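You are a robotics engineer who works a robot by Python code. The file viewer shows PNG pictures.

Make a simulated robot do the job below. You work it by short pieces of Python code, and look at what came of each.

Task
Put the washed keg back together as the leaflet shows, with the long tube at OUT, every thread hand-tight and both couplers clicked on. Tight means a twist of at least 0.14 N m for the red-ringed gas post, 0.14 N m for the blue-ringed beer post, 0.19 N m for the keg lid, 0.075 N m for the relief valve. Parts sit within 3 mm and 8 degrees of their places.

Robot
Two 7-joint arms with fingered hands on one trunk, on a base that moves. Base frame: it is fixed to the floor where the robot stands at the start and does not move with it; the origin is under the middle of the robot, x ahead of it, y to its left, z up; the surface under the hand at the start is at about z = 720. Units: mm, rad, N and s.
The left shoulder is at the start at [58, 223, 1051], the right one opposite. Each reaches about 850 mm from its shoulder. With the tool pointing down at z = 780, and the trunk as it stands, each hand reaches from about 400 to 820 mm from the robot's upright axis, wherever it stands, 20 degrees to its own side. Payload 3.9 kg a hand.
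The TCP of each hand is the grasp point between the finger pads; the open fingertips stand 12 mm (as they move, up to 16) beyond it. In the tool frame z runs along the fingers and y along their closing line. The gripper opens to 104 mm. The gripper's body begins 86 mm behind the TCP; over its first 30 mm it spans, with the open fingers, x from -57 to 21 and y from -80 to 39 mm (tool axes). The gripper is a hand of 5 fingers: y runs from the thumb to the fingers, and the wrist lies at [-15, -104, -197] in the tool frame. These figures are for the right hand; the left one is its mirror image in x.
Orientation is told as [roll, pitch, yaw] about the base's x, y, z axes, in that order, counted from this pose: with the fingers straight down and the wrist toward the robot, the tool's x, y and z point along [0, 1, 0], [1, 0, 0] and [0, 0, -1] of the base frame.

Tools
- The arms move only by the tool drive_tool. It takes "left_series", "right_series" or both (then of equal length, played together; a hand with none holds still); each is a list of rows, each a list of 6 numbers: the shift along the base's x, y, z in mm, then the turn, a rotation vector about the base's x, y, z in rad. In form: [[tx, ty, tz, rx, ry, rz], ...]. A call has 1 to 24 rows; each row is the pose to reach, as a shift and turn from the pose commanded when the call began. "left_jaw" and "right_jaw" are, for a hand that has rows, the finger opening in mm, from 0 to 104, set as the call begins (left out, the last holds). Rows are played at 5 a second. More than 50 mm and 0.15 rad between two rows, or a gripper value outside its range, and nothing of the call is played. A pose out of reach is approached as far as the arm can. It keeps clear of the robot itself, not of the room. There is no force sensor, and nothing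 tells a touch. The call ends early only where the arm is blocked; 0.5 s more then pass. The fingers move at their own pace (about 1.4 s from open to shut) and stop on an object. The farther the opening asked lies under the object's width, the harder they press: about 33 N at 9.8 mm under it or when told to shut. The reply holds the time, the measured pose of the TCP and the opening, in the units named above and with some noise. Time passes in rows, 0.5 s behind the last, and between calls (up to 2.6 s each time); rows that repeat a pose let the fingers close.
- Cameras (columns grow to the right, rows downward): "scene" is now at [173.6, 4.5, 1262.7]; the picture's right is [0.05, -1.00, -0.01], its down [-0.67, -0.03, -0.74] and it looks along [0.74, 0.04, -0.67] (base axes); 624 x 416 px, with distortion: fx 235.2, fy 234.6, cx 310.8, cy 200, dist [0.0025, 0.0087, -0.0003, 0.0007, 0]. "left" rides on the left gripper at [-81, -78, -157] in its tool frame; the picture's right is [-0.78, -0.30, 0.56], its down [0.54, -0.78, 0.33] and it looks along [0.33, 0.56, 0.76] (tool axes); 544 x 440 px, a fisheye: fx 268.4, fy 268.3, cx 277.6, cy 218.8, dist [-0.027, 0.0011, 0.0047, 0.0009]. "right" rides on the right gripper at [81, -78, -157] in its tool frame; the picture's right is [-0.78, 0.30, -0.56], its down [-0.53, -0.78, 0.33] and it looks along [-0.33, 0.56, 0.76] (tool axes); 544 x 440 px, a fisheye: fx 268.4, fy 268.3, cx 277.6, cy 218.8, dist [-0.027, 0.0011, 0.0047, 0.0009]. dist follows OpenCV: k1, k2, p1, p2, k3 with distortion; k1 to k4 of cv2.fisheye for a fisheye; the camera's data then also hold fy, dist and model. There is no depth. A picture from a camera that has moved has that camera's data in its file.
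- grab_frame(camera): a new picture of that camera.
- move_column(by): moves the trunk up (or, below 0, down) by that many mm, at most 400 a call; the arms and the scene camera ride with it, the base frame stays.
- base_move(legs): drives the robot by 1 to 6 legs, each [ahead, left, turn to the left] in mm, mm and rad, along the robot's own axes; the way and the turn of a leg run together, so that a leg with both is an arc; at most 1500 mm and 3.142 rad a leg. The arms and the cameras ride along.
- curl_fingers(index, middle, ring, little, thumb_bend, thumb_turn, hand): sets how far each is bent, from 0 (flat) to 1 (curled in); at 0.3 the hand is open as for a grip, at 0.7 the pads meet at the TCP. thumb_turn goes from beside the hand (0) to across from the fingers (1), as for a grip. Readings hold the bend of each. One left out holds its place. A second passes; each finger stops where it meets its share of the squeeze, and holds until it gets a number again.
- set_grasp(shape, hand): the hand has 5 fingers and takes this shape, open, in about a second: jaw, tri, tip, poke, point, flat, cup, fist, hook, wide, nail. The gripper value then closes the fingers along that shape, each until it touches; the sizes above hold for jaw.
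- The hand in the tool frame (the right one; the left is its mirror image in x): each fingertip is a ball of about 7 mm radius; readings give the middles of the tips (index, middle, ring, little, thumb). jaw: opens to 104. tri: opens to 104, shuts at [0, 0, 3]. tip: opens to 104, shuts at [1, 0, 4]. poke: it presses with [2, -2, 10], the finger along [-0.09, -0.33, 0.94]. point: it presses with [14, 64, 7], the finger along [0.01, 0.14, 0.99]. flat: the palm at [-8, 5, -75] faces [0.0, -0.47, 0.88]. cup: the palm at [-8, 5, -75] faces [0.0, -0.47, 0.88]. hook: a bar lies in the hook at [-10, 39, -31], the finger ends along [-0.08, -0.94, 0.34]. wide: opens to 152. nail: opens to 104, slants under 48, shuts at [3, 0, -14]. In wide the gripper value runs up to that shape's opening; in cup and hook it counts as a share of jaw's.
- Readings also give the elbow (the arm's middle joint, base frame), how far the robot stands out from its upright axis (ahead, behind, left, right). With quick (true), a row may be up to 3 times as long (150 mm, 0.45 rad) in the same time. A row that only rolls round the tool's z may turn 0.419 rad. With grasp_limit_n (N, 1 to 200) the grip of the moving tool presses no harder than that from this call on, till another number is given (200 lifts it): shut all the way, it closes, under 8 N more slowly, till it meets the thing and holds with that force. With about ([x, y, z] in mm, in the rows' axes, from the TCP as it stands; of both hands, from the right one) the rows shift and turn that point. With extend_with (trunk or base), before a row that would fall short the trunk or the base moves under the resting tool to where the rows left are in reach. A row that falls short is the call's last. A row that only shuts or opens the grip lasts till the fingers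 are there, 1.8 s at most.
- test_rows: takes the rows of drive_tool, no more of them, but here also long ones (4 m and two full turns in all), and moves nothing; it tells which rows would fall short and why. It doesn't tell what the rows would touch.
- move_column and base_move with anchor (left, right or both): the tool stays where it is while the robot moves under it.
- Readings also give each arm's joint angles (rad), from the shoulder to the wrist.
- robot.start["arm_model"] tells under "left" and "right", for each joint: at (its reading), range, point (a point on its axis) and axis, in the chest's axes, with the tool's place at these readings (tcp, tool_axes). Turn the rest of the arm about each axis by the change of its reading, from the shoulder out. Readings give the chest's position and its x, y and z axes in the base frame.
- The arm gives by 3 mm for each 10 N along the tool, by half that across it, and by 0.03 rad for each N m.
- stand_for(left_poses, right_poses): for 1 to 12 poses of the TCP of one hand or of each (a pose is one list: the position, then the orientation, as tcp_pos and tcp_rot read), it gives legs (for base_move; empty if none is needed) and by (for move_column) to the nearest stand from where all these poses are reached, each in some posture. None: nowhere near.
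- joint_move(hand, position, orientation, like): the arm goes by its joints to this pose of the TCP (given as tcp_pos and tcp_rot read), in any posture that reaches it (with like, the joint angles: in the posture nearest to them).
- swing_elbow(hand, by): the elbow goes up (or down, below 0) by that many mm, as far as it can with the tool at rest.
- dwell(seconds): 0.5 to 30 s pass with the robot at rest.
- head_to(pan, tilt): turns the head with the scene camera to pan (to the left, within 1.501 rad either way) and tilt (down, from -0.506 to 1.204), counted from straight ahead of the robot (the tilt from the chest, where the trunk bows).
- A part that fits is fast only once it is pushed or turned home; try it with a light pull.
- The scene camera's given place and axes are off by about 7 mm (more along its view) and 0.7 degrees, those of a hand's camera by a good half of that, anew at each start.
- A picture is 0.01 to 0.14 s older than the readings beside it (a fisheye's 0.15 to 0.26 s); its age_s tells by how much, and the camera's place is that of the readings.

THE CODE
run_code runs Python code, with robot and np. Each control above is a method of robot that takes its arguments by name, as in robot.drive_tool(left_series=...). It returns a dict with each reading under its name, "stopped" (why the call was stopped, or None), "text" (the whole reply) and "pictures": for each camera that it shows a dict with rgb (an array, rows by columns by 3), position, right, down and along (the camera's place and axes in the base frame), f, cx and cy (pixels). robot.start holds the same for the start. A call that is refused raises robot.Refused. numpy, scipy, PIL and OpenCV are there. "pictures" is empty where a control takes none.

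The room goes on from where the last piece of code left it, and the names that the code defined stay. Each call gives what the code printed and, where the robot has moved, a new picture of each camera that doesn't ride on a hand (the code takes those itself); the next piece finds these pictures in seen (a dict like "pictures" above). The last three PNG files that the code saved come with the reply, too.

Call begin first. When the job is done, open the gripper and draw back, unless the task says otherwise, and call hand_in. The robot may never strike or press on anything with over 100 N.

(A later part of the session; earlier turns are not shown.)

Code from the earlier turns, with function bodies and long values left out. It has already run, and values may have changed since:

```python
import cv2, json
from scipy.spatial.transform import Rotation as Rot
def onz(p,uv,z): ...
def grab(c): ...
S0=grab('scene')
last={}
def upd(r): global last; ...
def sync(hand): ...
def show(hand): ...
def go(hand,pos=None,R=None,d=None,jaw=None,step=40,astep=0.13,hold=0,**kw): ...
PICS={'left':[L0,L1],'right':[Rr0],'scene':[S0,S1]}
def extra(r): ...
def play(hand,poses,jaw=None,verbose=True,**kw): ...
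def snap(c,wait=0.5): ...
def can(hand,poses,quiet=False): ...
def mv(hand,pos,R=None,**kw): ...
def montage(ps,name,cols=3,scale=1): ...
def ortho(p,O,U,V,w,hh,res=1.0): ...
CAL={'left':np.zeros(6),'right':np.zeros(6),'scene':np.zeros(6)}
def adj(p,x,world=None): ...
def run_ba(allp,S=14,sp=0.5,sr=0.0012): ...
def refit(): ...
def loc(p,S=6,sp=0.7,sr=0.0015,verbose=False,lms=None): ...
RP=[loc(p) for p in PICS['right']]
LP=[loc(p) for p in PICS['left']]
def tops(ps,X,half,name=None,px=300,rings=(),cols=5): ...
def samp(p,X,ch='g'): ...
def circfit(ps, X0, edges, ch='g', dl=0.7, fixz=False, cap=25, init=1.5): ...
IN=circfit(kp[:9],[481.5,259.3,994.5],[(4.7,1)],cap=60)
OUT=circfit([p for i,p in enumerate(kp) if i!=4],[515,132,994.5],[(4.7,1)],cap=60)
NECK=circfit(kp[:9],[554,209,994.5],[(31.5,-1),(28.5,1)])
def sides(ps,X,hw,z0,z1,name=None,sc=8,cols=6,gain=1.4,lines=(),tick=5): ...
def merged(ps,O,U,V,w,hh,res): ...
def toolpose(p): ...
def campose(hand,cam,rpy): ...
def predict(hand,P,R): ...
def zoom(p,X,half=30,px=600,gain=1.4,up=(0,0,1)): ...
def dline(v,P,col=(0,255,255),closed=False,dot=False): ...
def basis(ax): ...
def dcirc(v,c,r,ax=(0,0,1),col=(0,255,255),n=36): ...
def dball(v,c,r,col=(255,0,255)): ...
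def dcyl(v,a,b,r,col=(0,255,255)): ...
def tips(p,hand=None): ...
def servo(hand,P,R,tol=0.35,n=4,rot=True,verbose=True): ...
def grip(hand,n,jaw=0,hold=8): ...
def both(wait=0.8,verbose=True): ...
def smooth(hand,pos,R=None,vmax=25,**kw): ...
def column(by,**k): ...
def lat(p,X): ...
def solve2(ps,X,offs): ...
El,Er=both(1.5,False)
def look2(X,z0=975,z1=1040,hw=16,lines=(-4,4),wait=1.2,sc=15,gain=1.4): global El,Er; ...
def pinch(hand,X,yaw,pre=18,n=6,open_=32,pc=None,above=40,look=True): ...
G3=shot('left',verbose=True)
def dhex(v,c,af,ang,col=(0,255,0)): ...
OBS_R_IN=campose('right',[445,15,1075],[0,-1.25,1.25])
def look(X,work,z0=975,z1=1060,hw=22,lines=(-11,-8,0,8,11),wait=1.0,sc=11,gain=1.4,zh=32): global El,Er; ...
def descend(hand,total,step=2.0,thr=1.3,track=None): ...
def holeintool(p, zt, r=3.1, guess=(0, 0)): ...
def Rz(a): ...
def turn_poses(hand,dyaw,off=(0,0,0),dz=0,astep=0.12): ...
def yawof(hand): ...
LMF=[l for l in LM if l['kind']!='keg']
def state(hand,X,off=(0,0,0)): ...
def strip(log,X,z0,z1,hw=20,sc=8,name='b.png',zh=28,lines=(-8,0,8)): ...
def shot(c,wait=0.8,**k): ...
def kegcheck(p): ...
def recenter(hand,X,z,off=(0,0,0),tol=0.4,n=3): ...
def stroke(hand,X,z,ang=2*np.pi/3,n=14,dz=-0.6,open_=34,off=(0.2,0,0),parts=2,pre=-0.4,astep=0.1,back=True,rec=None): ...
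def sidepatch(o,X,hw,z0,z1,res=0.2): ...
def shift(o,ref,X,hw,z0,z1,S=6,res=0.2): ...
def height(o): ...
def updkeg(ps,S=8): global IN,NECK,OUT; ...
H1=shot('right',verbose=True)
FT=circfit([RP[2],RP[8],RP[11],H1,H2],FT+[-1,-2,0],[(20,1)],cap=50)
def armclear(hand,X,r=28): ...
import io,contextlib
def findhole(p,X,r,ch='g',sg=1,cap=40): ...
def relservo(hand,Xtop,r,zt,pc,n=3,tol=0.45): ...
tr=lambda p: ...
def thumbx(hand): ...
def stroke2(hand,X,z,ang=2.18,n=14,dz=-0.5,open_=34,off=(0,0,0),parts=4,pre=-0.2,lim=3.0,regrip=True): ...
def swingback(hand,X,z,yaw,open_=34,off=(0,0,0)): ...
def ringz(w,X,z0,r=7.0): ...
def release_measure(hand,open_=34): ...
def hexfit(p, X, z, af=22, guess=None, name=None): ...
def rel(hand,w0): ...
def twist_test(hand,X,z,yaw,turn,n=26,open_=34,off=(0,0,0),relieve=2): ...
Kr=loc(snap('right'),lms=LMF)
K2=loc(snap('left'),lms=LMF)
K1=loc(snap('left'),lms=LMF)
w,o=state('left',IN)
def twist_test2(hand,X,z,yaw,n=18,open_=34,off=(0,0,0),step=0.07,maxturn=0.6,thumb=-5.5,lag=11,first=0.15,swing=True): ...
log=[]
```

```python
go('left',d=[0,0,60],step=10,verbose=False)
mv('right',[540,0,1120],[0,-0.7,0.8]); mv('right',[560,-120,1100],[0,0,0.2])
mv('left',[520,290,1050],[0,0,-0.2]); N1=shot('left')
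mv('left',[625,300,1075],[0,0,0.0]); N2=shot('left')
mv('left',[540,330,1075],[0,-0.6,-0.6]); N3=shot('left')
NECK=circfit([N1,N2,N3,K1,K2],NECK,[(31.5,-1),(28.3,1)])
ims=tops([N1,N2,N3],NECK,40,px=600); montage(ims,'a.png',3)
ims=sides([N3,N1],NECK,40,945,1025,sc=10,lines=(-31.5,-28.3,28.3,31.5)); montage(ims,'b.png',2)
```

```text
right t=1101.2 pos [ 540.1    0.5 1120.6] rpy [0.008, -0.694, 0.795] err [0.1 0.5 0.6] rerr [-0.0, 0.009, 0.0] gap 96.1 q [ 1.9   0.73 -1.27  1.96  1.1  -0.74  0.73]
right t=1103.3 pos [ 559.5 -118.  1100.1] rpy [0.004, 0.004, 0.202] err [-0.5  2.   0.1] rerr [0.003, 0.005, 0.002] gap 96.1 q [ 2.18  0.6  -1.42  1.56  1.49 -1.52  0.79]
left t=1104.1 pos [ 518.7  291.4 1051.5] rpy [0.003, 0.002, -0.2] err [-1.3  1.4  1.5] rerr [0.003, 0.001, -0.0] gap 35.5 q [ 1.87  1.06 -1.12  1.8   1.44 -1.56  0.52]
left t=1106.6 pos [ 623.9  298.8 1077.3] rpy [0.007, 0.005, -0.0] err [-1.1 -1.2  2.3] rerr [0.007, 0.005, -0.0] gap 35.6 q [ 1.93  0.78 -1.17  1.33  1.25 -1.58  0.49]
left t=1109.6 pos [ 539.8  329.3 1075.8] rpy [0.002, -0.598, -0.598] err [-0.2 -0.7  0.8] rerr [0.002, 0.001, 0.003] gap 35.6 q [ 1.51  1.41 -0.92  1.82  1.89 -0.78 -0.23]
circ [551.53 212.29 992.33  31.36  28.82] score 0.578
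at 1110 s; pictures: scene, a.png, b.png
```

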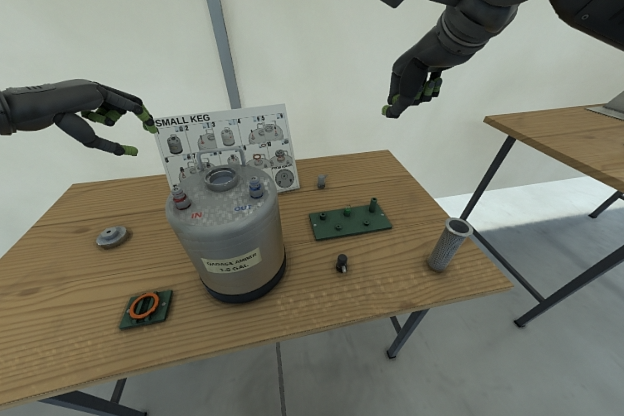

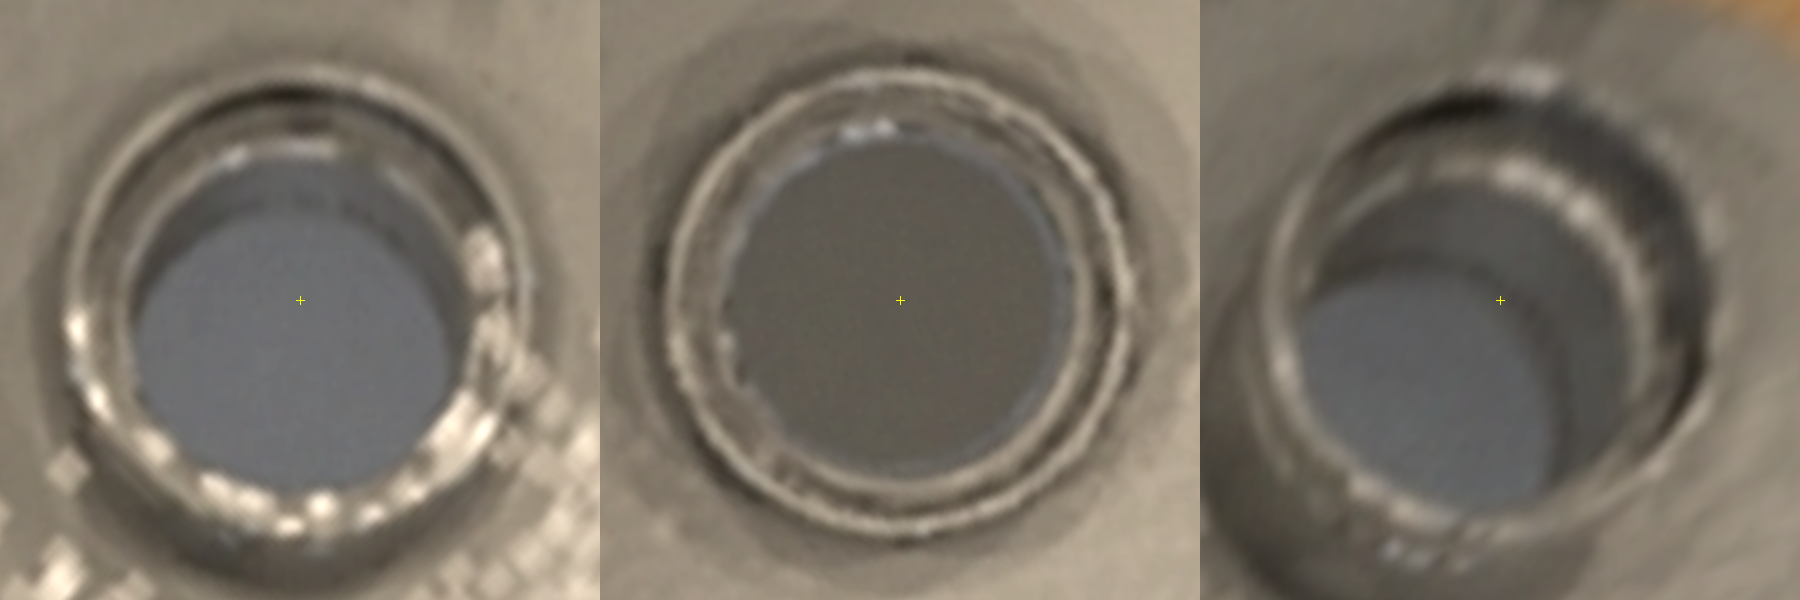

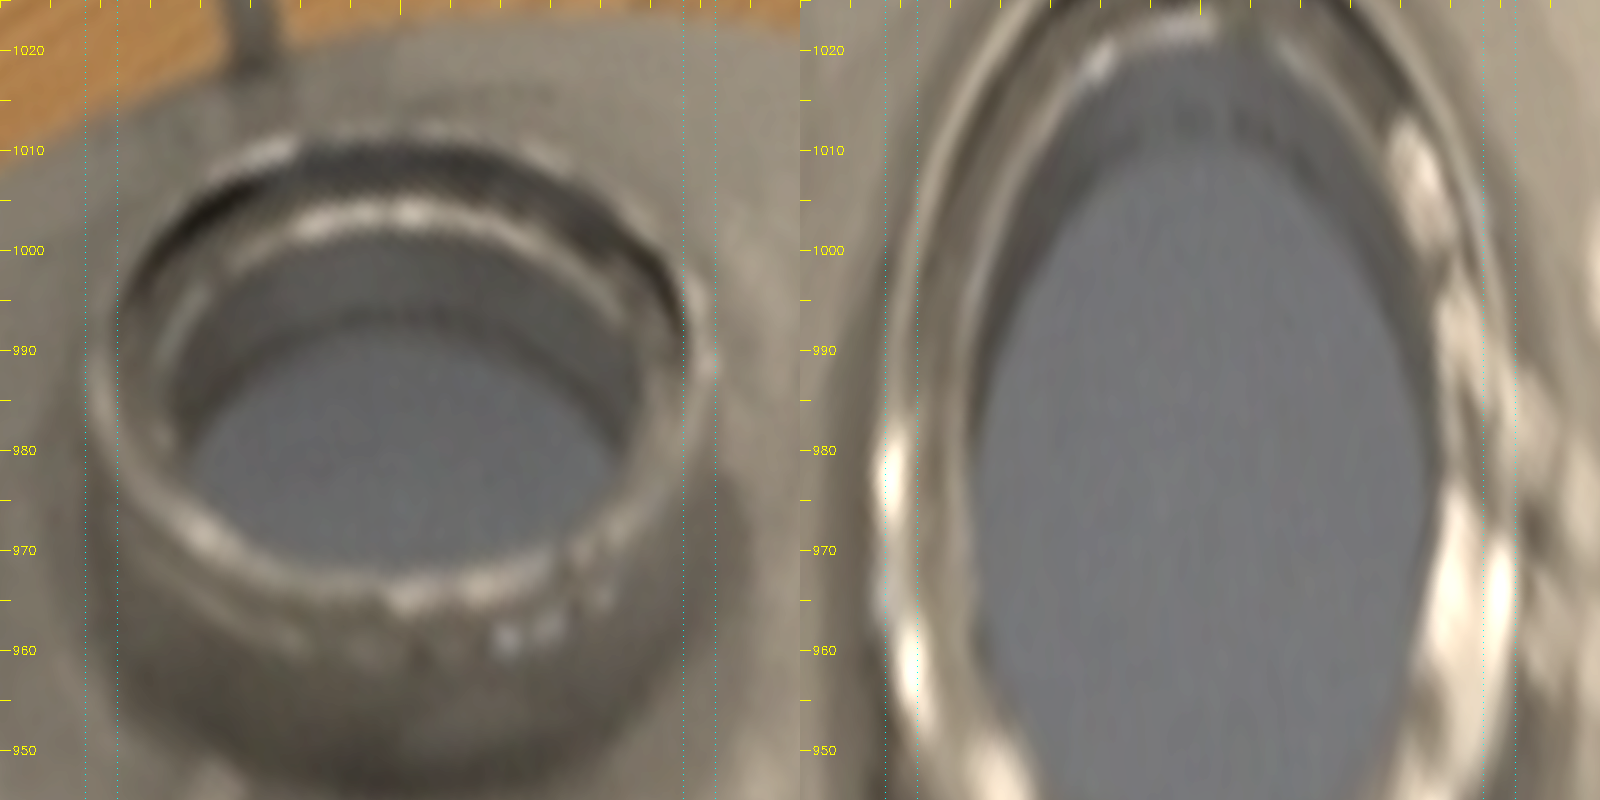

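```python
circfit([RP[2],RP[8],RP[11],H1],FT,[(20,1),(27.8,-1)],cap=40)
circfit([N1,N2,K2],NECK-[0,0,4],[(23.5,1)],cap=30)
ims=sides([El,RP[0],LP[6],G3][:3],FT,40,710,890,sc=5,lines=(-27.8,-21.5,21.5,27.8),tick=10)
montage(ims,'a.png',3)
RING=np.array([393.9,396.3,741.3])
RING=circfit([LP[3],LP[5],LP[6],LP[7],LP[9],K1,K2,N1],RING,[(22,1),(29,-1)],ch='r',cap=60)
tops([LP[3],LP[5],LP[6],K1,K2,N1],RING,55,'b.png',px=500,cols=3);
```

```text
circ [ 547.65 -301.13  873.93   19.99   27.91] score 0.481
circ [550.26 212.15 987.82  23.37] score 0.489
circ [394.28 395.78 742.    18.01  30.98] score 0.706
at 1110 s; pictures: a.png, b.png
```

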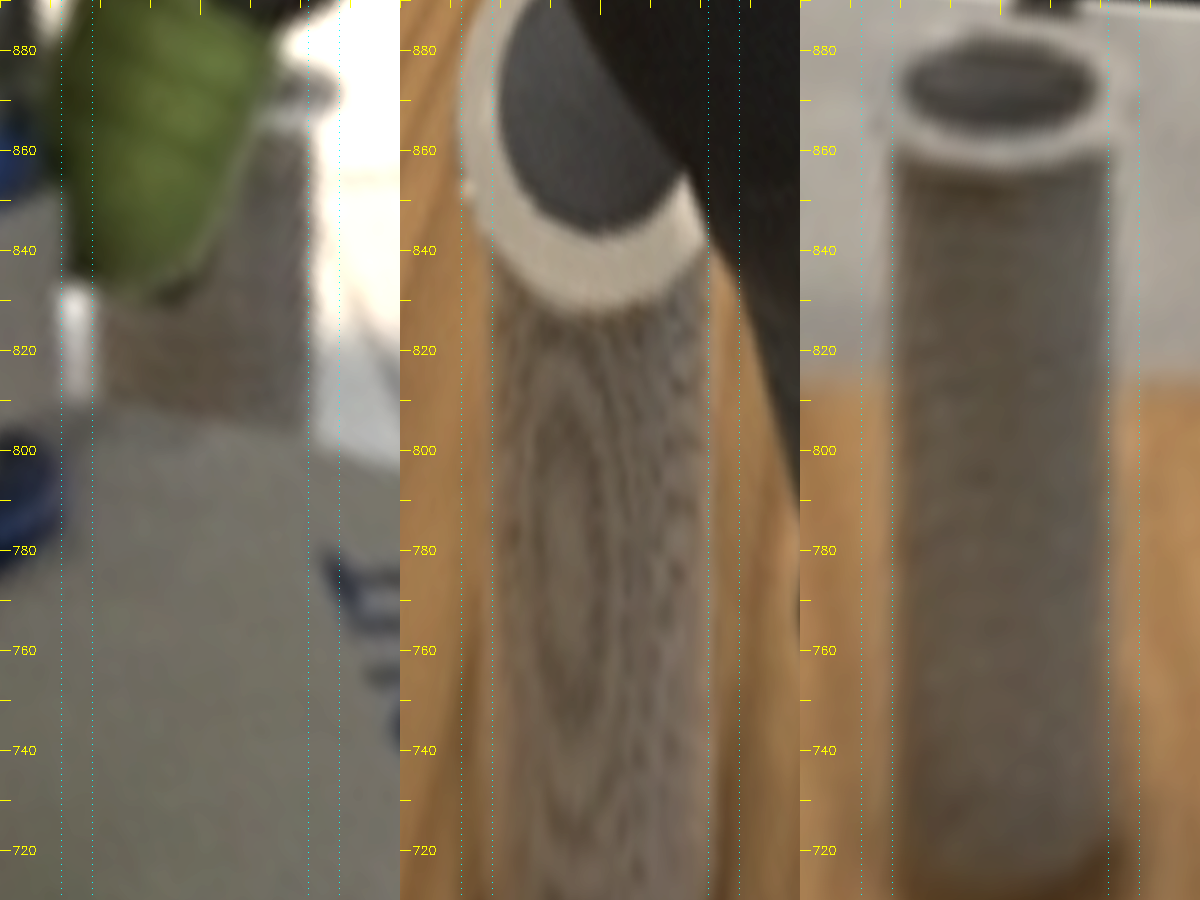

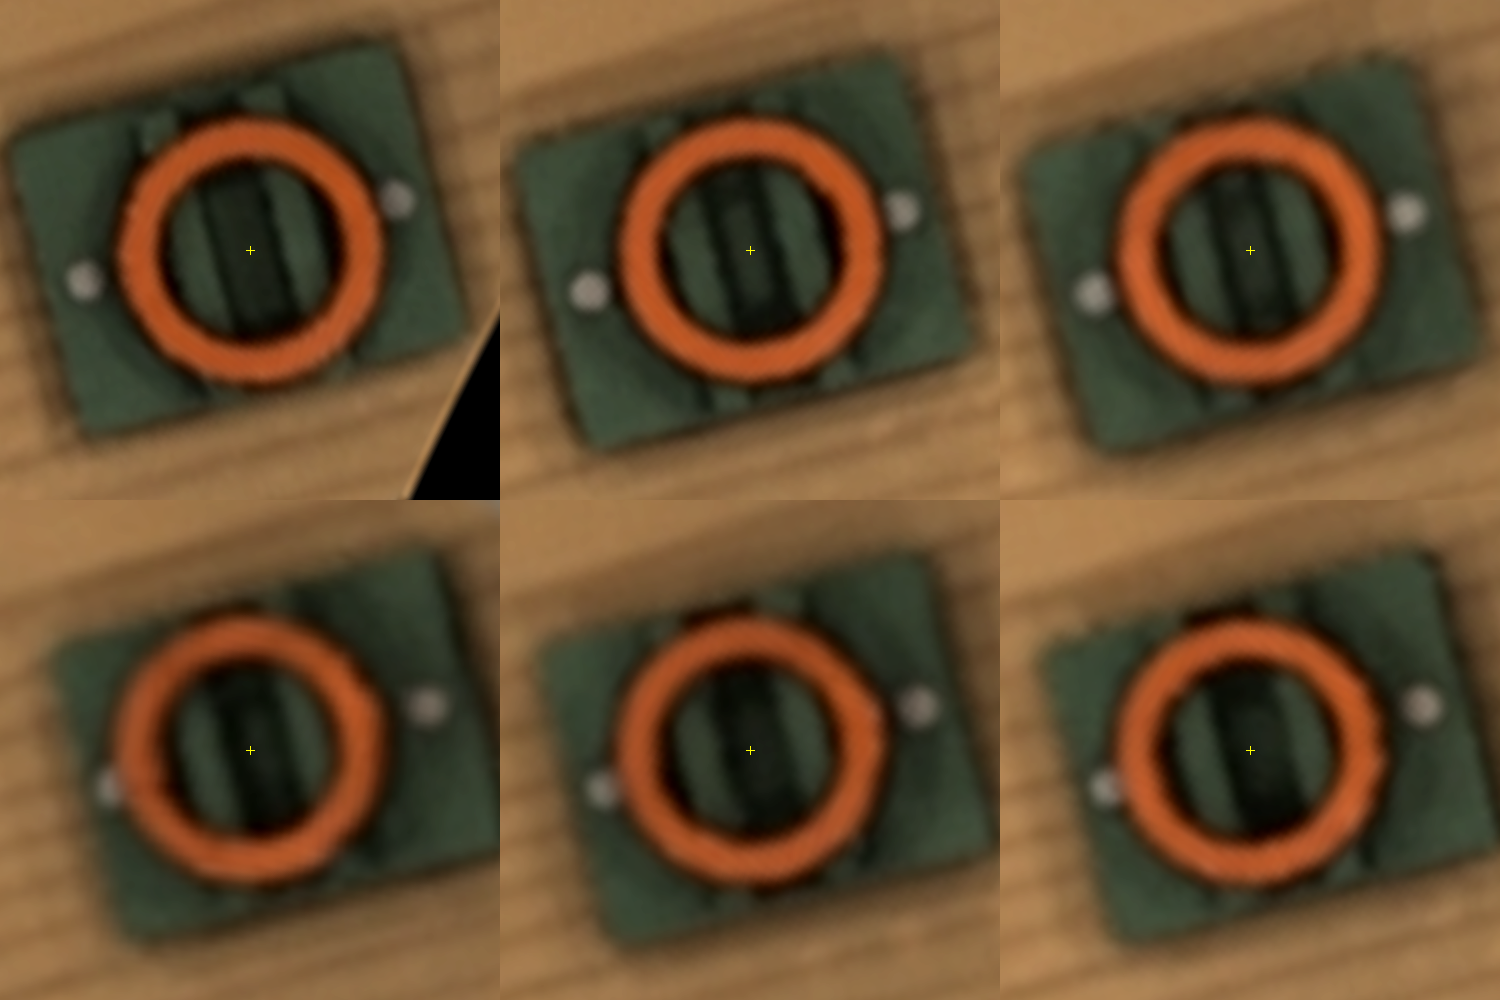

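```python
kd=np.r_[(IN-OUT)[:2],0]; kd/=np.linalg.norm(kd); kf=np.array([kd[1],-kd[0],0]); print(kd,kf,np.degrees(np.arctan2(kf[1],kf[0])))
def planeview(p,O,U,hw,z0,z1,sc=5):
    im=ortho(p,np.r_[O[:2],z1]-hw*U,U,np.array([0,0,-1.]),2*hw+1e-6,z1-z0+1e-6,1/sc); im=np.clip(im*1.4,0,255).astype(np.uint8).copy()
    for z in range(int(np.ceil(z0/10)*10),int(z1)+1,10):
        y=int((z1-z)*sc); im[min(y,im.shape[0]-1),::8]=(255,255,0); cv2.putText(im,str(z),(2,y-2),cv2.FONT_HERSHEY_SIMPLEX,0.4,(255,255,0),1)
    for a in range(-int(hw/10)*10,int(hw)+1,10):
        x=min(int((a+hw)*sc),im.shape[1]-1); im[::8,x]=(255,255,0); cv2.putText(im,str(a),(x,12),cv2.FONT_HERSHEY_SIMPLEX,0.35,(0,255,255),1)
    return im
obs_o=log[-1][1]
ims=[planeview(p,NECK+kf*60,-kd,60,965,1045) for p in (obs_o,N3,K1,N1,El,Kr)]; montage(ims,'a.png',3)
upd(robot.set_grasp(shape='tri',hand='right')); go('right',jaw=58,hold=4,verbose=False)
mv('left',[500,400,1130],[0,-0.7,-0.9]); mv('left',*campose('left',[450,420,1090],[0,-1.25,-1.35]))
mv('right',[520,150,1100],[0,0,0.0]); a,b=both(); P,R=toolpose(b); ims=[planeview(a,P,np.array([-1.,0,0]),85,1080,1180)]
mv('right',[520,150,1100],[0,0,1.57]); a,b=both(); P2,R=toolpose(b); ims+=[planeview(a,P2+[0,30,0],np.array([-1.,0,0]),85,1080,1180)]
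print(P,P2); montage(ims,'b.png',2)
```

```text
[-0.28  0.96  0.  ] [0.96 0.28 0.  ] 16.551591906597267
left t=1114.5 pos [ 498.2  399.2 1131.7] rpy [0.003, -0.701, -0.906] err [-1.8 -0.8  1.7] rerr [0.001, -0.002, -0.004] gap 35.6 q [ 1.5   1.4  -0.76  1.44  2.43 -1.19 -0.81]
left t=1116.3 pos [ 559.9  271.8 1114.4] rpy [-0.011, -1.25, -1.332] err [-0.94 -0.82  1.05] rerr [-0.001, 0.003, 0.008] gap 35.6 q [ 1.17  0.89 -0.45  1.23  2.75 -1.23 -1.19]
right t=1118.1 pos [ 519.8  151.1 1100.9] rpy [0.005, 0.005, -0.006] err [-0.2  1.1  0.9] rerr [0.005, 0.005, -0.006] gap 58.1 q [ 2.26 -0.17 -1.46  1.09  1.41 -1.63  1.26]
loc left 8 [ 1.62 -0.7   1.2 ] [-1.2   0.77  1.37] med px 0.084
loc right 39 [ 0.24 -0.76  0.46] [-2.27  0.44 -1.51] med px 0.104
right t=1122.0 pos [ 519.9  150.4 1099.8] rpy [0.003, 0.001, 1.568] err [-0.1  0.4 -0.2] rerr [-0.001, 0.003, -0.002] gap 58.1 q [ 2.1  -0.09 -1.35  0.79  2.09 -1.41 -0.57]
loc left 8 [ 1.61 -0.76  1.21] [-1.07  0.73  1.36] med px 0.075
loc right 20 [-0.16  0.46 -0.88] [ 2.72 -2.11 -1.11] med px 0.087
[ 519.08  150.2  1101.09] [ 520.34  151.2  1099.92]
at 1123 s; pictures: scene, a.png, b.png
```

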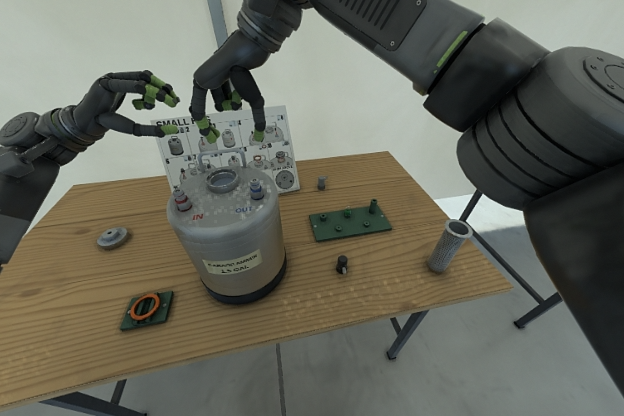

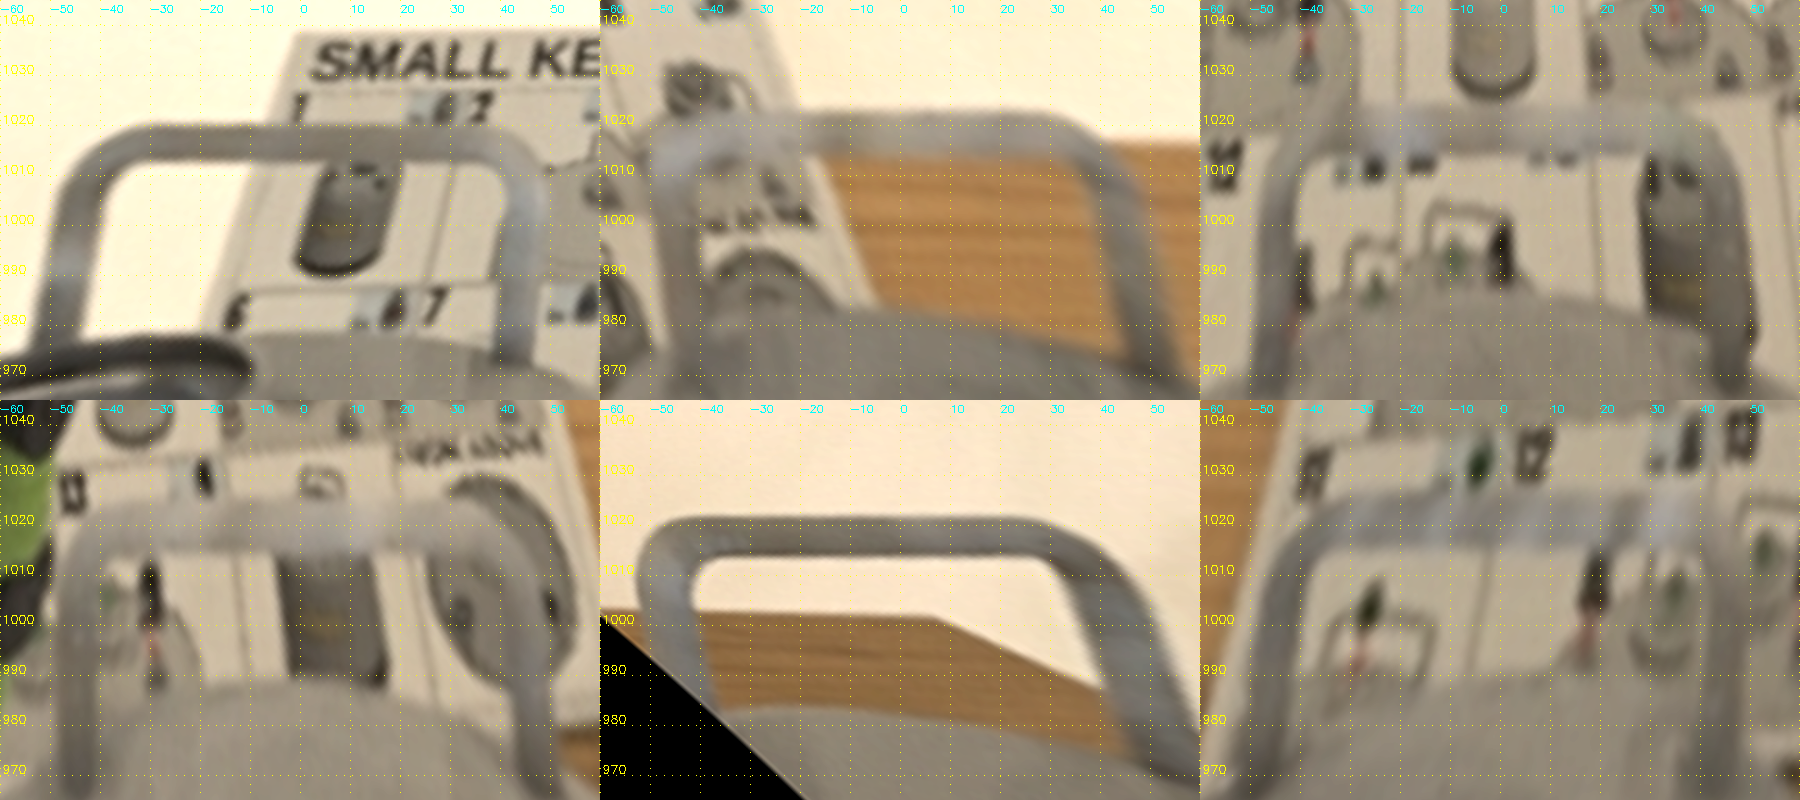

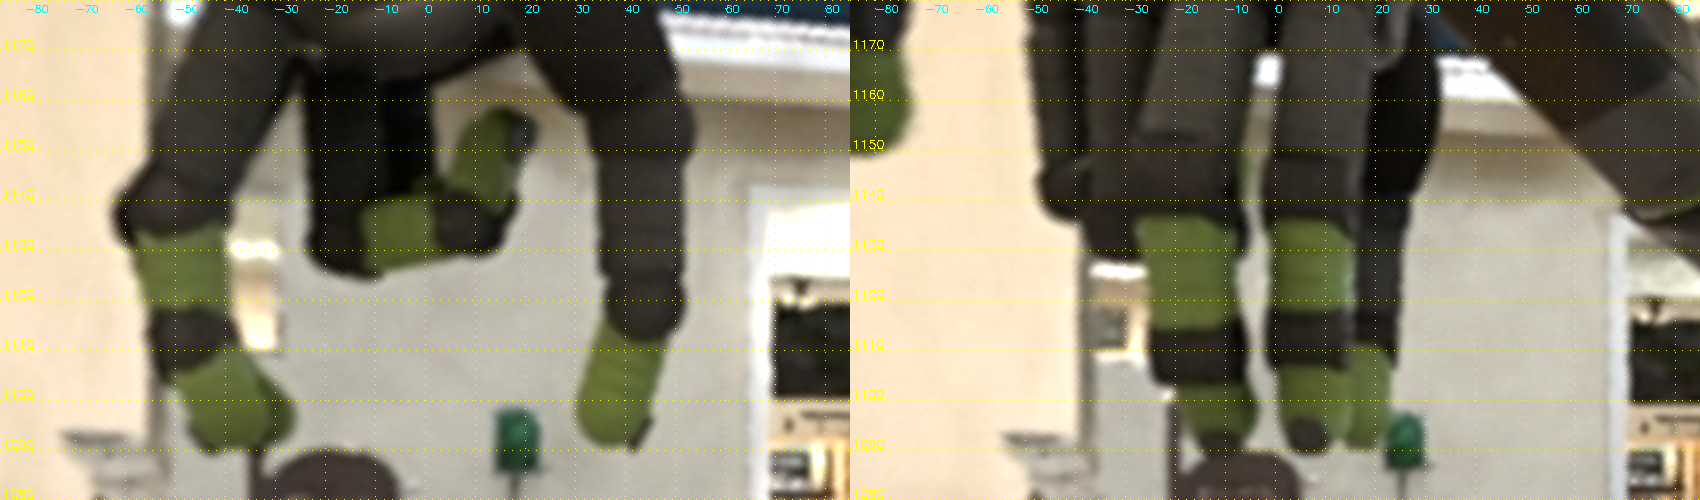

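```python
for yaw in (1.1,1.25,1.4):
    print(yaw,can('right',[([NECK[0],NECK[1],1175],[0,0,yaw]),([NECK[0],NECK[1],1100],[0,0,yaw]),([NECK[0],NECK[1],1003],[0,0,yaw])]))
r=robot.stand_for(right_poses=[[float(NECK[0]),float(NECK[1]),z,0,0,1.35] for z in (1190,1003)]+[[547,-301,880,0,0,0]]); print(r['text'])
```

```text
right hand would fall short: row 1, 2 (row 1: the arm would meet the robot's body; short by 45.0 mm and 0.209 rad; another posture of the arm reaches the last pose; with extend_with the robot looks for a place from which the rows are in reach)
1.1 False
right hand would fall short: row 1, 2 (row 1: the arm would meet the robot's body; short by 54.0 mm and 0.175 rad; another posture of the arm reaches the last pose; with extend_with the robot looks for a place from which the rows are in reach)
1.25 False
right hand would fall short: row 1, 2 (row 1: the arm would meet the robot's body; short by 61.0 mm and 0.105 rad; another posture of the arm reaches the last pose; with extend_with the robot looks for a place from which the rows are in reach)
1.4 False
legs: [[150.0, 75.0, 0.0]]
by: 100.0
at 1123 s; pictures: scene
```

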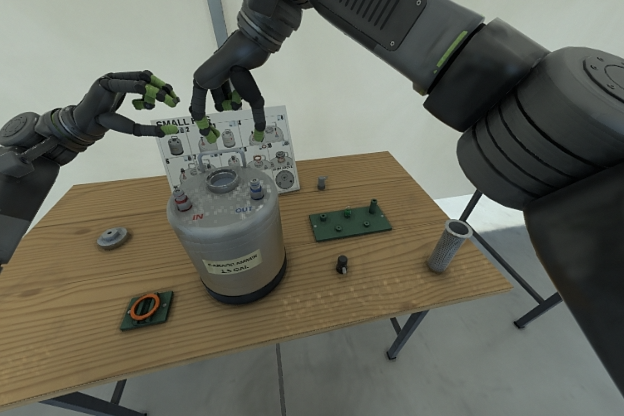

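```python
mv('right',[520,50,1110],[0,0,1.0])
OBS_N=campose('left',[500,500,1070],[0,-1.25,-1.25]); print(OBS_N[0]); mv('left',*OBS_N); upd(robot.set_grasp(shape='fist',hand='left'))
for yaw in (1.1,1.25,1.4):
    print(yaw,can('right',[([NECK[0],NECK[1],1175],[0,0,yaw]),([NECK[0],NECK[1],1100],[0,0,yaw]),([NECK[0],NECK[1],1003],[0,0,yaw])]))
```

```text
right t=1125.1 pos [ 519.1   49.  1112.2] rpy [0.004, 0.004, 0.999] err [-0.9 -1.   2.2] rerr [-0.001, 0.006, -0.001] gap 58.1 q [ 2.28  0.3  -1.57  1.34  1.99 -1.2   0.12]
[ 625.    364.42 1093.35]
left t=1126.2 pos [ 625.1  363.5 1092.4] rpy [0.002, -1.256, -1.252] err [ 0.1  -0.92 -0.95] rerr [-0.005, -0.002, -0.0] gap 35.6 q [ 1.47  0.7  -0.3   0.49  2.41 -1.65 -1.29]
right hand would fall short: row 1, 2 (row 1: the arm would meet the robot's body; short by 35.0 mm and 0.017 rad; another posture of the arm reaches the last pose; with extend_with the robot looks for a place from which the rows are in reach)
1.1 False
right hand would fall short: row 1, 2 (row 1: the arm is stretched; short by 42.0 mm and 0.052 rad; another posture of the arm reaches the last pose; with extend_with the robot looks for a place from which the rows are in reach)
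1.25 False
right hand would fall short: row 1, 2 (row 1: the arm would meet the robot's body; short by 49.0 mm and 0.122 rad; another posture of the arm reaches the last pose; with extend_with the robot looks for a place from which the rows are in reach)
1.4 False
at 1128 s; pictures: scene
```

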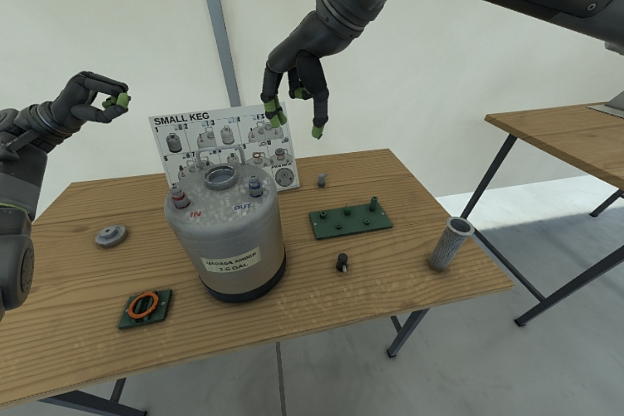

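```python
mv('right',[420,-150,1000],[0,0.3,0.6]); U1=shot('right')
mv('right',[380,-330,950],[0,0.45,1.2]); U2=shot('right')
montage([U1,U2],'a.png',2,1.6)
Sx=grab('scene'); print('right foot',onz(S0,(392,352),0),'left foot',onz(S0,(140,411),0)); print(last['stands out'])
```

```text
right t=1129.9 pos [ 418.4 -147.9 1001.2] rpy [0.003, 0.304, 0.599] err [-1.6  2.1  1.2] rerr [0.0, 0.005, -0.002] gap 58.1 q [ 2.38  0.83 -1.8   1.99  1.89 -1.34  0.55]
right t=1132.2 pos [ 380.2 -331.9  951.8] rpy [0.003, 0.454, 1.197] err [ 0.2 -1.9  1.8] rerr [-0.003, 0.004, -0.004] gap 58.1 q [ 2.34  1.26 -1.87  2.    1.94 -1.58 -0.45]
right foot [ 535.   -342.82    0.  ] left foot [284.25 706.78   0.  ]
[666.0, 423.0, 632.0, 600.0]
at 1133 s; pictures: scene, a.png
```

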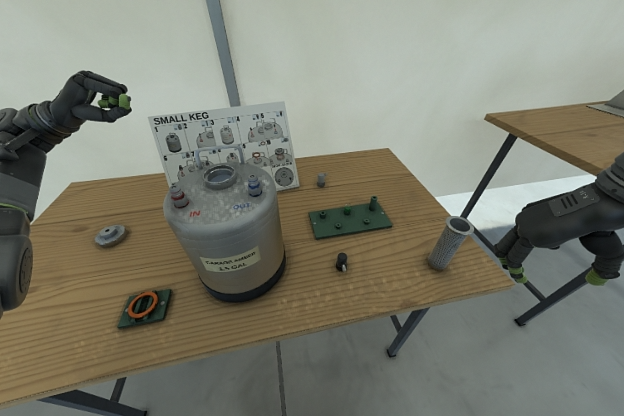

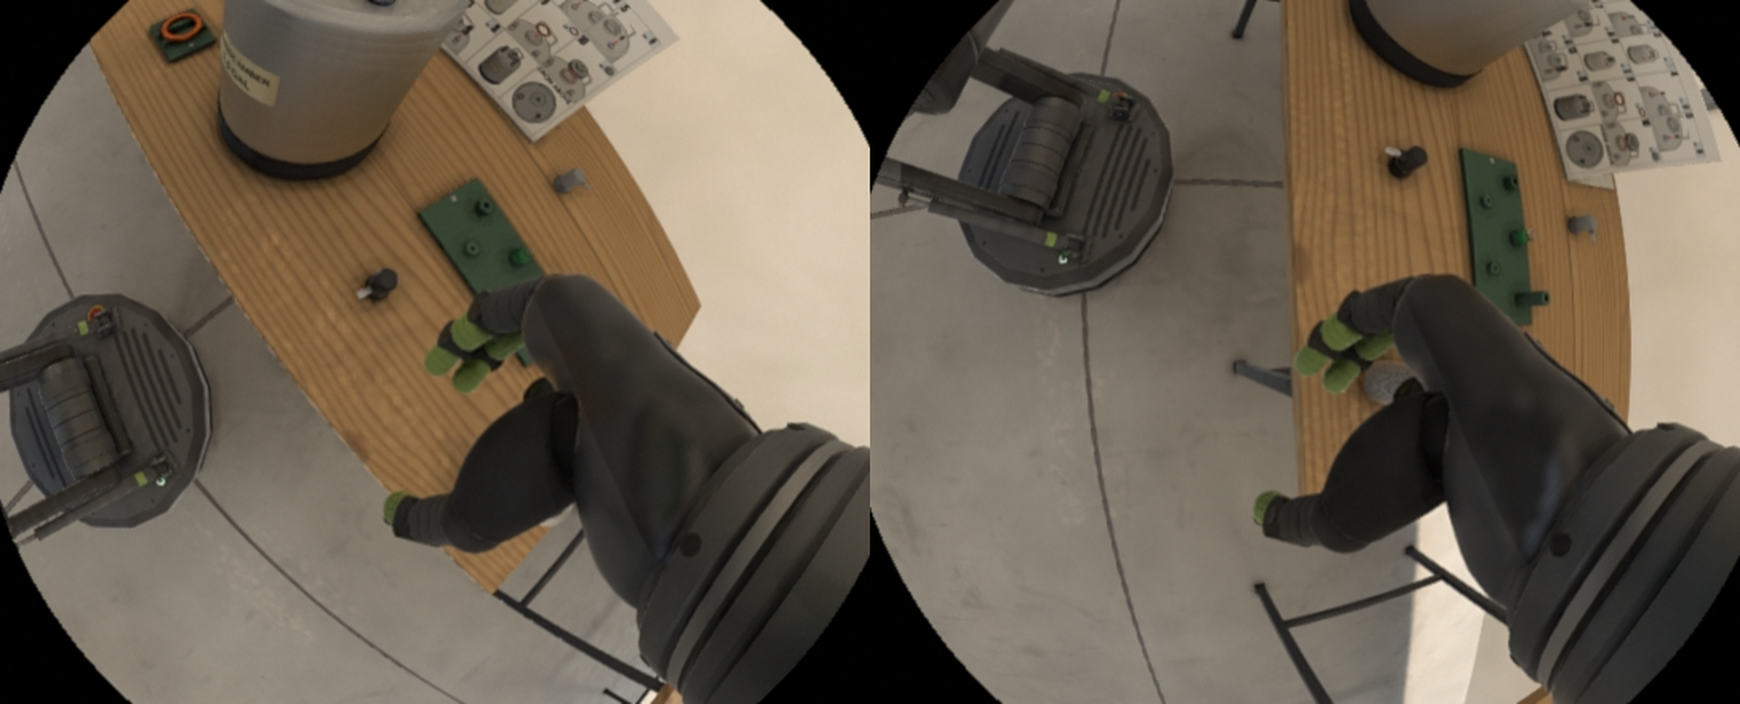

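```python
mv('right',[450,-300,1080],[0,0,0.3]); mv('left',[540,420,1130],[0,-0.7,-0.8])
r=upd(robot.base_move(legs=[[90,90,0]])); print(r['stopped'],extra(r),last['robot x, y, heading'],last['chest position'])
for hd in('left','right'):
    upd(robot.drive_tool(**{hd+'_series':[[0,0,0,0,0,0]]})); sync(hd); show(hd)
mv('right',[600,-50,1080],[0,0,0.4])
a=loc(snap('right'),S=20,sp=10,sr=0.02,verbose=True); b=loc(snap('left'),S=20,sp=10,sr=0.02,verbose=True)
```

```text
right t=1135.9 pos [ 449.6 -299.9 1079.4] rpy [0.003, 0.004, 0.297] err [-0.4  0.1 -0.6] rerr [0.002, 0.005, -0.003] gap 58.1 q [ 2.52  1.23 -1.73  1.94  1.76 -1.43  0.45]
left t=1137.6 pos [ 538.4  420.  1131.5] rpy [-0.004, -0.7, -0.789] err [-1.6  0.   1.5] rerr [-0.002, 0.002, 0.008] gap 0.0 q [ 1.33  1.22 -0.39  1.33  2.11 -1.27 -0.68]
None [] [89.3, 89.6, -0.006] [109.9, 90.0, 1059.3]
left t=1139.8 pos [ 629.9  508.7 1130.7] rpy [0.001, -0.702, -0.795] err [0. 0. 0.] rerr [0.0, 0.0, 0.0] gap 0.0 q [ 1.33  1.22 -0.39  1.32  2.11 -1.27 -0.69]
right t=1140.0 pos [ 540.7 -209.4 1080.2] rpy [0.003, 0.004, 0.297] err [0. 0. 0.] rerr [0.0, 0.0, 0.0] gap 58.1 q [ 2.52  1.23 -1.74  1.93  1.76 -1.43  0.45]
right t=1141.5 pos [ 598.5  -50.2 1079.6] rpy [0.002, 0.001, 0.401] err [-1.5 -0.2 -0.4] rerr [0.001, 0.002, 0.001] gap 58.1 q [ 2.41  0.78 -1.74  1.79  1.73 -1.25  0.66]
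loc right 56 [ 0.96 -1.75 -0.82] [ 1.1  -0.46 -1.9 ] med px 0.04
loc left 51 [2.53 0.87 0.63] [-1.24  3.32 -1.77] med px 0.061
at 1143 s; pictures: scene
```

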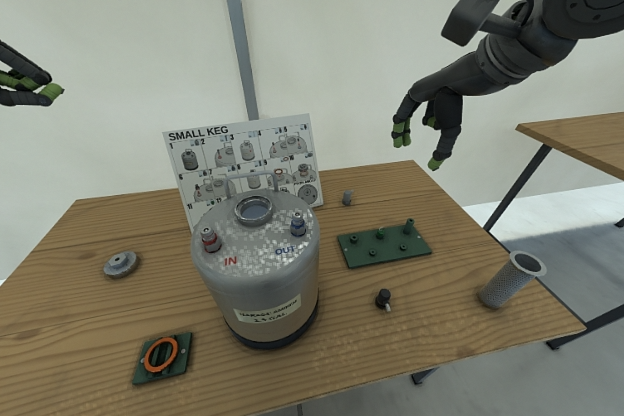

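```python
WOFF=dict(c=np.array([486,275,0.]),t=np.array([1.6,-0.6,0]),th=-0.0018)
def C(p):
    if p.get('cal'): return p
    q=adj(p,CAL[p['cam']]); w=p.get('woff')
    if w is not None:
        d=Rz(w['th'])@(q['position']-w['c'])+w['c']+w['t']-q['position']; q=adj(q,np.zeros(6),np.r_[d,0,0,w['th']])
    return dict(q,cal=True)
def snap(c,wait=0.5):
    if wait: upd(robot.dwell(seconds=wait))
    p=grab(c); p['read']=dict(last); p['woff']=dict(WOFF); PICS[c].append(p); return p
def shot(c,wait=0.8,**k): return loc(snap(c,wait),sp=1.0,sr=0.002,**k)
mv('left',*OBS_N)
for yaw in (1.25,1.4):
    print(yaw,can('right',[([NECK[0],NECK[1],1185],[0,0,yaw]),([NECK[0],NECK[1],1100],[0,0,yaw]),([NECK[0],NECK[1],1003],[0,0,yaw])]))
mv('right',[548,-301,960],[0,0,0.2],jaw=76); mv('right',[548,-301,915],[0,0,0.2])
a=shot('right',verbose=True); P,R=toolpose(a); X=findhole(a,FT,20); print(P,X,last['right_fingertips'])
v=zoom(a,P-[0,0,20],70,900); dcirc(v,X,20); dcirc(v,X,27.9)
for t in tips(a)[[0,1,4]]: dball(v,t,7)
montage([v],'a.png',1)
```

```text
left t=1144.9 pos [ 625.6  366.5 1091.3] rpy [0.0, -1.251, -1.247] err [ 0.6   2.08 -2.05] rerr [-0.001, -0.0, 0.003] gap 0.0 q [ 0.89  0.81 -0.06  1.45  2.49 -1.18 -1.04]
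1.25 True
1.4 True
right t=1147.6 pos [ 547.4 -302.2  960.9] rpy [0.005, 0.001, 0.199] err [-0.6 -1.2  0.9] rerr [0.005, 0.002, -0.001] gap 74.6 q [ 2.28  1.51 -1.79  2.    1.55 -1.24  0.31]
right t=1148.3 pos [ 545.9 -301.1  915.8] rpy [0.005, 0.001, 0.2] err [-2.1 -0.1  0.8] rerr [0.005, 0.002, -0.0] gap 74.6 q [ 2.19  1.54 -1.83  2.04  1.47 -1.12  0.33]
loc right 7 [ 1.1   2.07 -0.17] [ 0.52 -0.37  3.54] med px 0.316
[ 546.79 -300.43  915.37] [ 548.09 -301.18  873.99] [[8.2, 44.8, 4.0], [-8.7, 45.4, 2.9], [-24.6, -7.5, -55.7], [-36.7, -7.8, -61.3], [0.0, -45.8, 3.2]]
at 1149 s; pictures: scene, a.png
```

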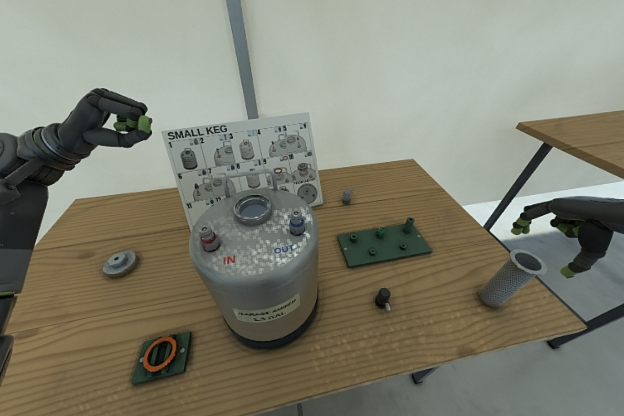

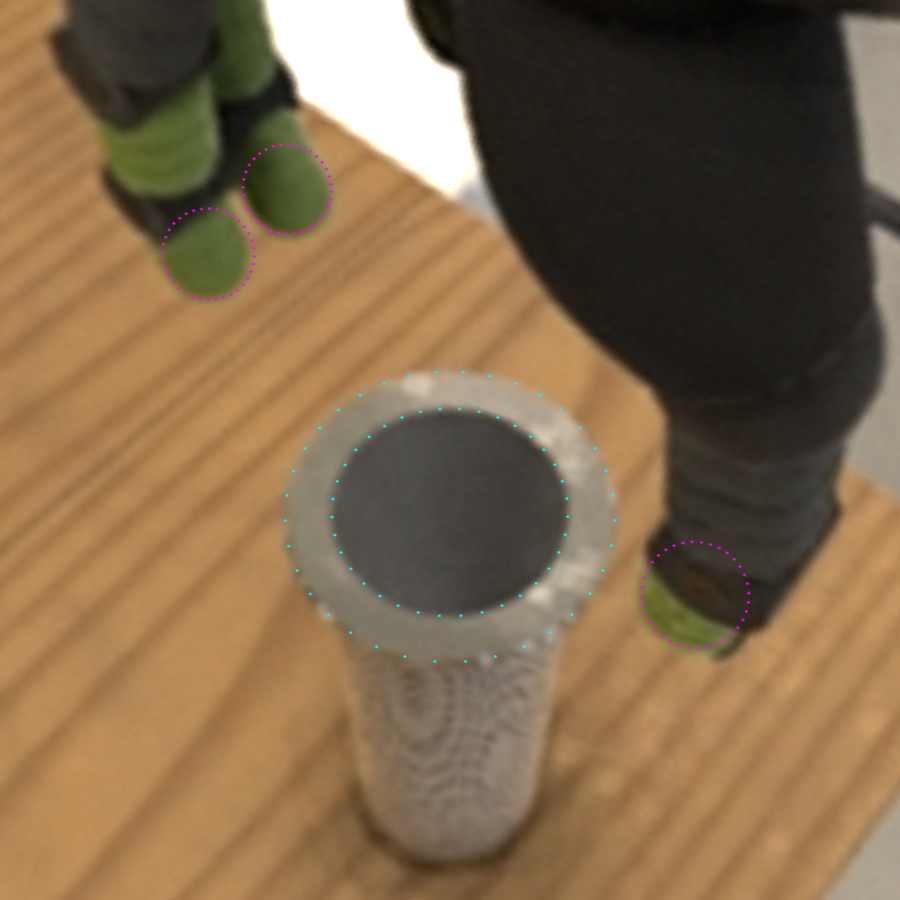

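```python
PCF=np.array([0.6,0.3,3.6])
relservo('right',FT,20,882,PCF,n=1); go('right',d=[0,0,-11],step=4,verbose=False); relservo('right',FT,20,871,PCF)
go('right',jaw=62,hold=3,verbose=False); a=shot('right')
grip('right',7.5); b=shot('right')
go('right',d=[0,0,10],step=2.5); c_=shot('right'); print(last['right_finger_gap'],last['right_fingertips'])
for p in (a,b,c_): print(holeintool(p,0.6,20))
montage([zoom(p,toolpose(p)[0],55,560,gain=1.4) for p in (a,b,c_)],'a.png',3)
```

```text
rel [  1.14  -1.43 -29.88] hole [ 548.1  -301.17  873.99]
rel [-0.24  0.61  0.33] hole [ 547.7  -300.92  873.99]
rel [-0.75 -0.06 -0.44] hole [ 547.67 -300.96  873.99]
rel [-0.72  0.26 -0.3 ] hole [ 548.06 -300.96  873.99]
rel [0.18 0.16 0.53] hole [ 548.02 -300.77  873.99]
rel [0.1  0.16 0.55] hole [ 548.01 -300.73  873.99]
gap 49.2 [[8.9, 30.4, 3.9], [-9.5, 31.9, 3.7], [-25.6, -5.3, -66.3], [-37.7, -5.2, -71.2], [0.1, -32.4, 2.7]] [0.52, 0.51, 1.0, 1.0, 0.51, 1.0]
right t=1163.4 pos [ 546.9 -302.6  883.3] rpy [0.005, 0.001, 0.2] err [-0.96 -0.53 -0.61] rerr [0.005, 0.002, -0.0] gap 49.2 q [ 2.11  1.56 -1.85  2.04  1.42 -1.03  0.33]
49.2 [[8.9, 30.4, 3.9], [-9.5, 31.9, 3.7], [-25.6, -5.3, -66.3], [-37.7, -5.2, -71.2], [0.1, -32.4, 2.7]]
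[0.49 0.7  0.6 ]
[-0.22 -0.79  0.6 ]
[-0.32 -0.75  0.6 ]
at 1164 s; pictures: scene, a.png
```

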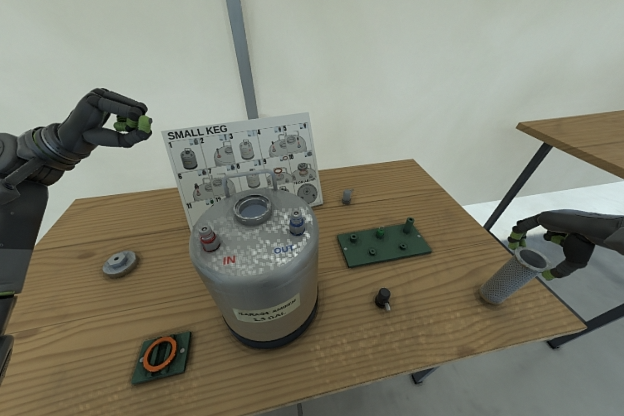

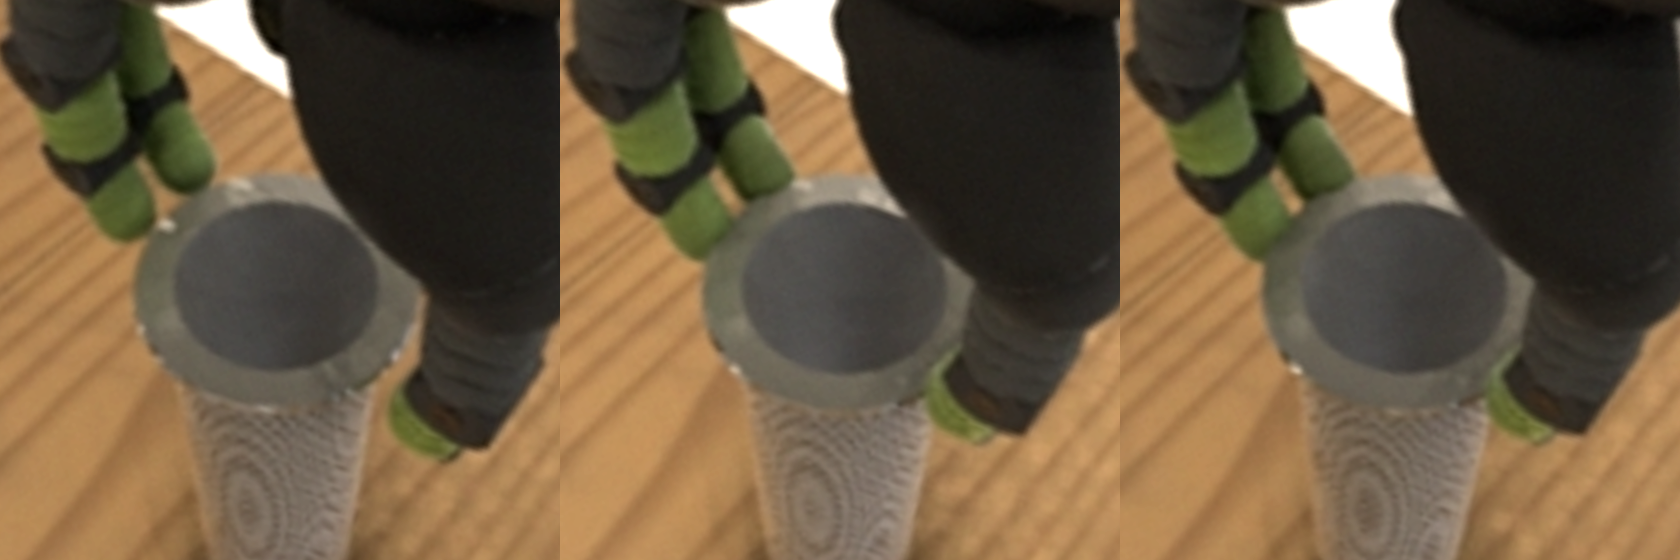

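```python
smooth('right',[560,-270,1000],[0,0,0.3],vmax=20); a=shot('right'); print(holeintool(a,0.6,20))
smooth('right',[580,-20,1188],[0,0,0.9],vmax=28); smooth('right',[NECK[0]-1,NECK[1],1188],[0,0,1.35],vmax=25); smooth('right',[NECK[0]-1,NECK[1],1160],[0,0,1.35],vmax=10)
El,Er=both(1.0); P,R=toolpose(Er); print(P,holeintool(Er,0.6,20))
montage([El,Er],'a.png',2,1.5)
sides([El,Er],NECK,40,970,1180,'b.png',sc=5.5,lines=(-31.4,-21.5,21.5,31.4),tick=10,cols=2);
```

```text
right t=1166.9 pos [ 559.8 -269.4 1001.9] rpy [-0.001, 0.0, 0.298] err [-0.2  0.6  1.9] rerr [-0.001, -0.0, -0.002] gap 48.9 q [ 2.23  1.4  -1.64  1.94  1.64 -1.3   0.27]
[-1.68 -1.39  0.59]
right t=1172.7 pos [ 579.   -19.5 1188.2] rpy [0.0, 0.003, 0.898] err [-1.   0.5  0.2] rerr [-0.002, 0.002, -0.002] gap 0.0 q [ 2.41  0.63 -1.48  1.42  2.06 -1.46  0.05]
right t=1176.3 pos [ 550.6  212.3 1189.6] rpy [0.001, 0.003, 1.35] err [0.07 0.01 1.6 ] rerr [-0.003, 0.002, -0.0] gap 0.0 q [ 2.34  0.05 -1.38  1.04  2.15 -1.4  -0.18]
right t=1177.8 pos [ 550.   211.9 1159.9] rpy [0.001, 0.003, 1.35] err [-0.53 -0.39 -0.1 ] rerr [-0.003, 0.002, -0.0] gap 0.0 q [ 2.29  0.09 -1.4   1.15  2.11 -1.34 -0.14]
loc left 25 [ 0.25 -0.13  0.54] [-3.47  1.66 -0.27] med px 0.075
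loc right 24 [-2.78 -0.27 -0.22] [ 0.45 -1.52  0.49] med px 0.116
[ 550.65  211.48 1160.07] [ 3.74 -1.28  0.61]
at 1179 s; pictures: scene, a.png, b.png
```

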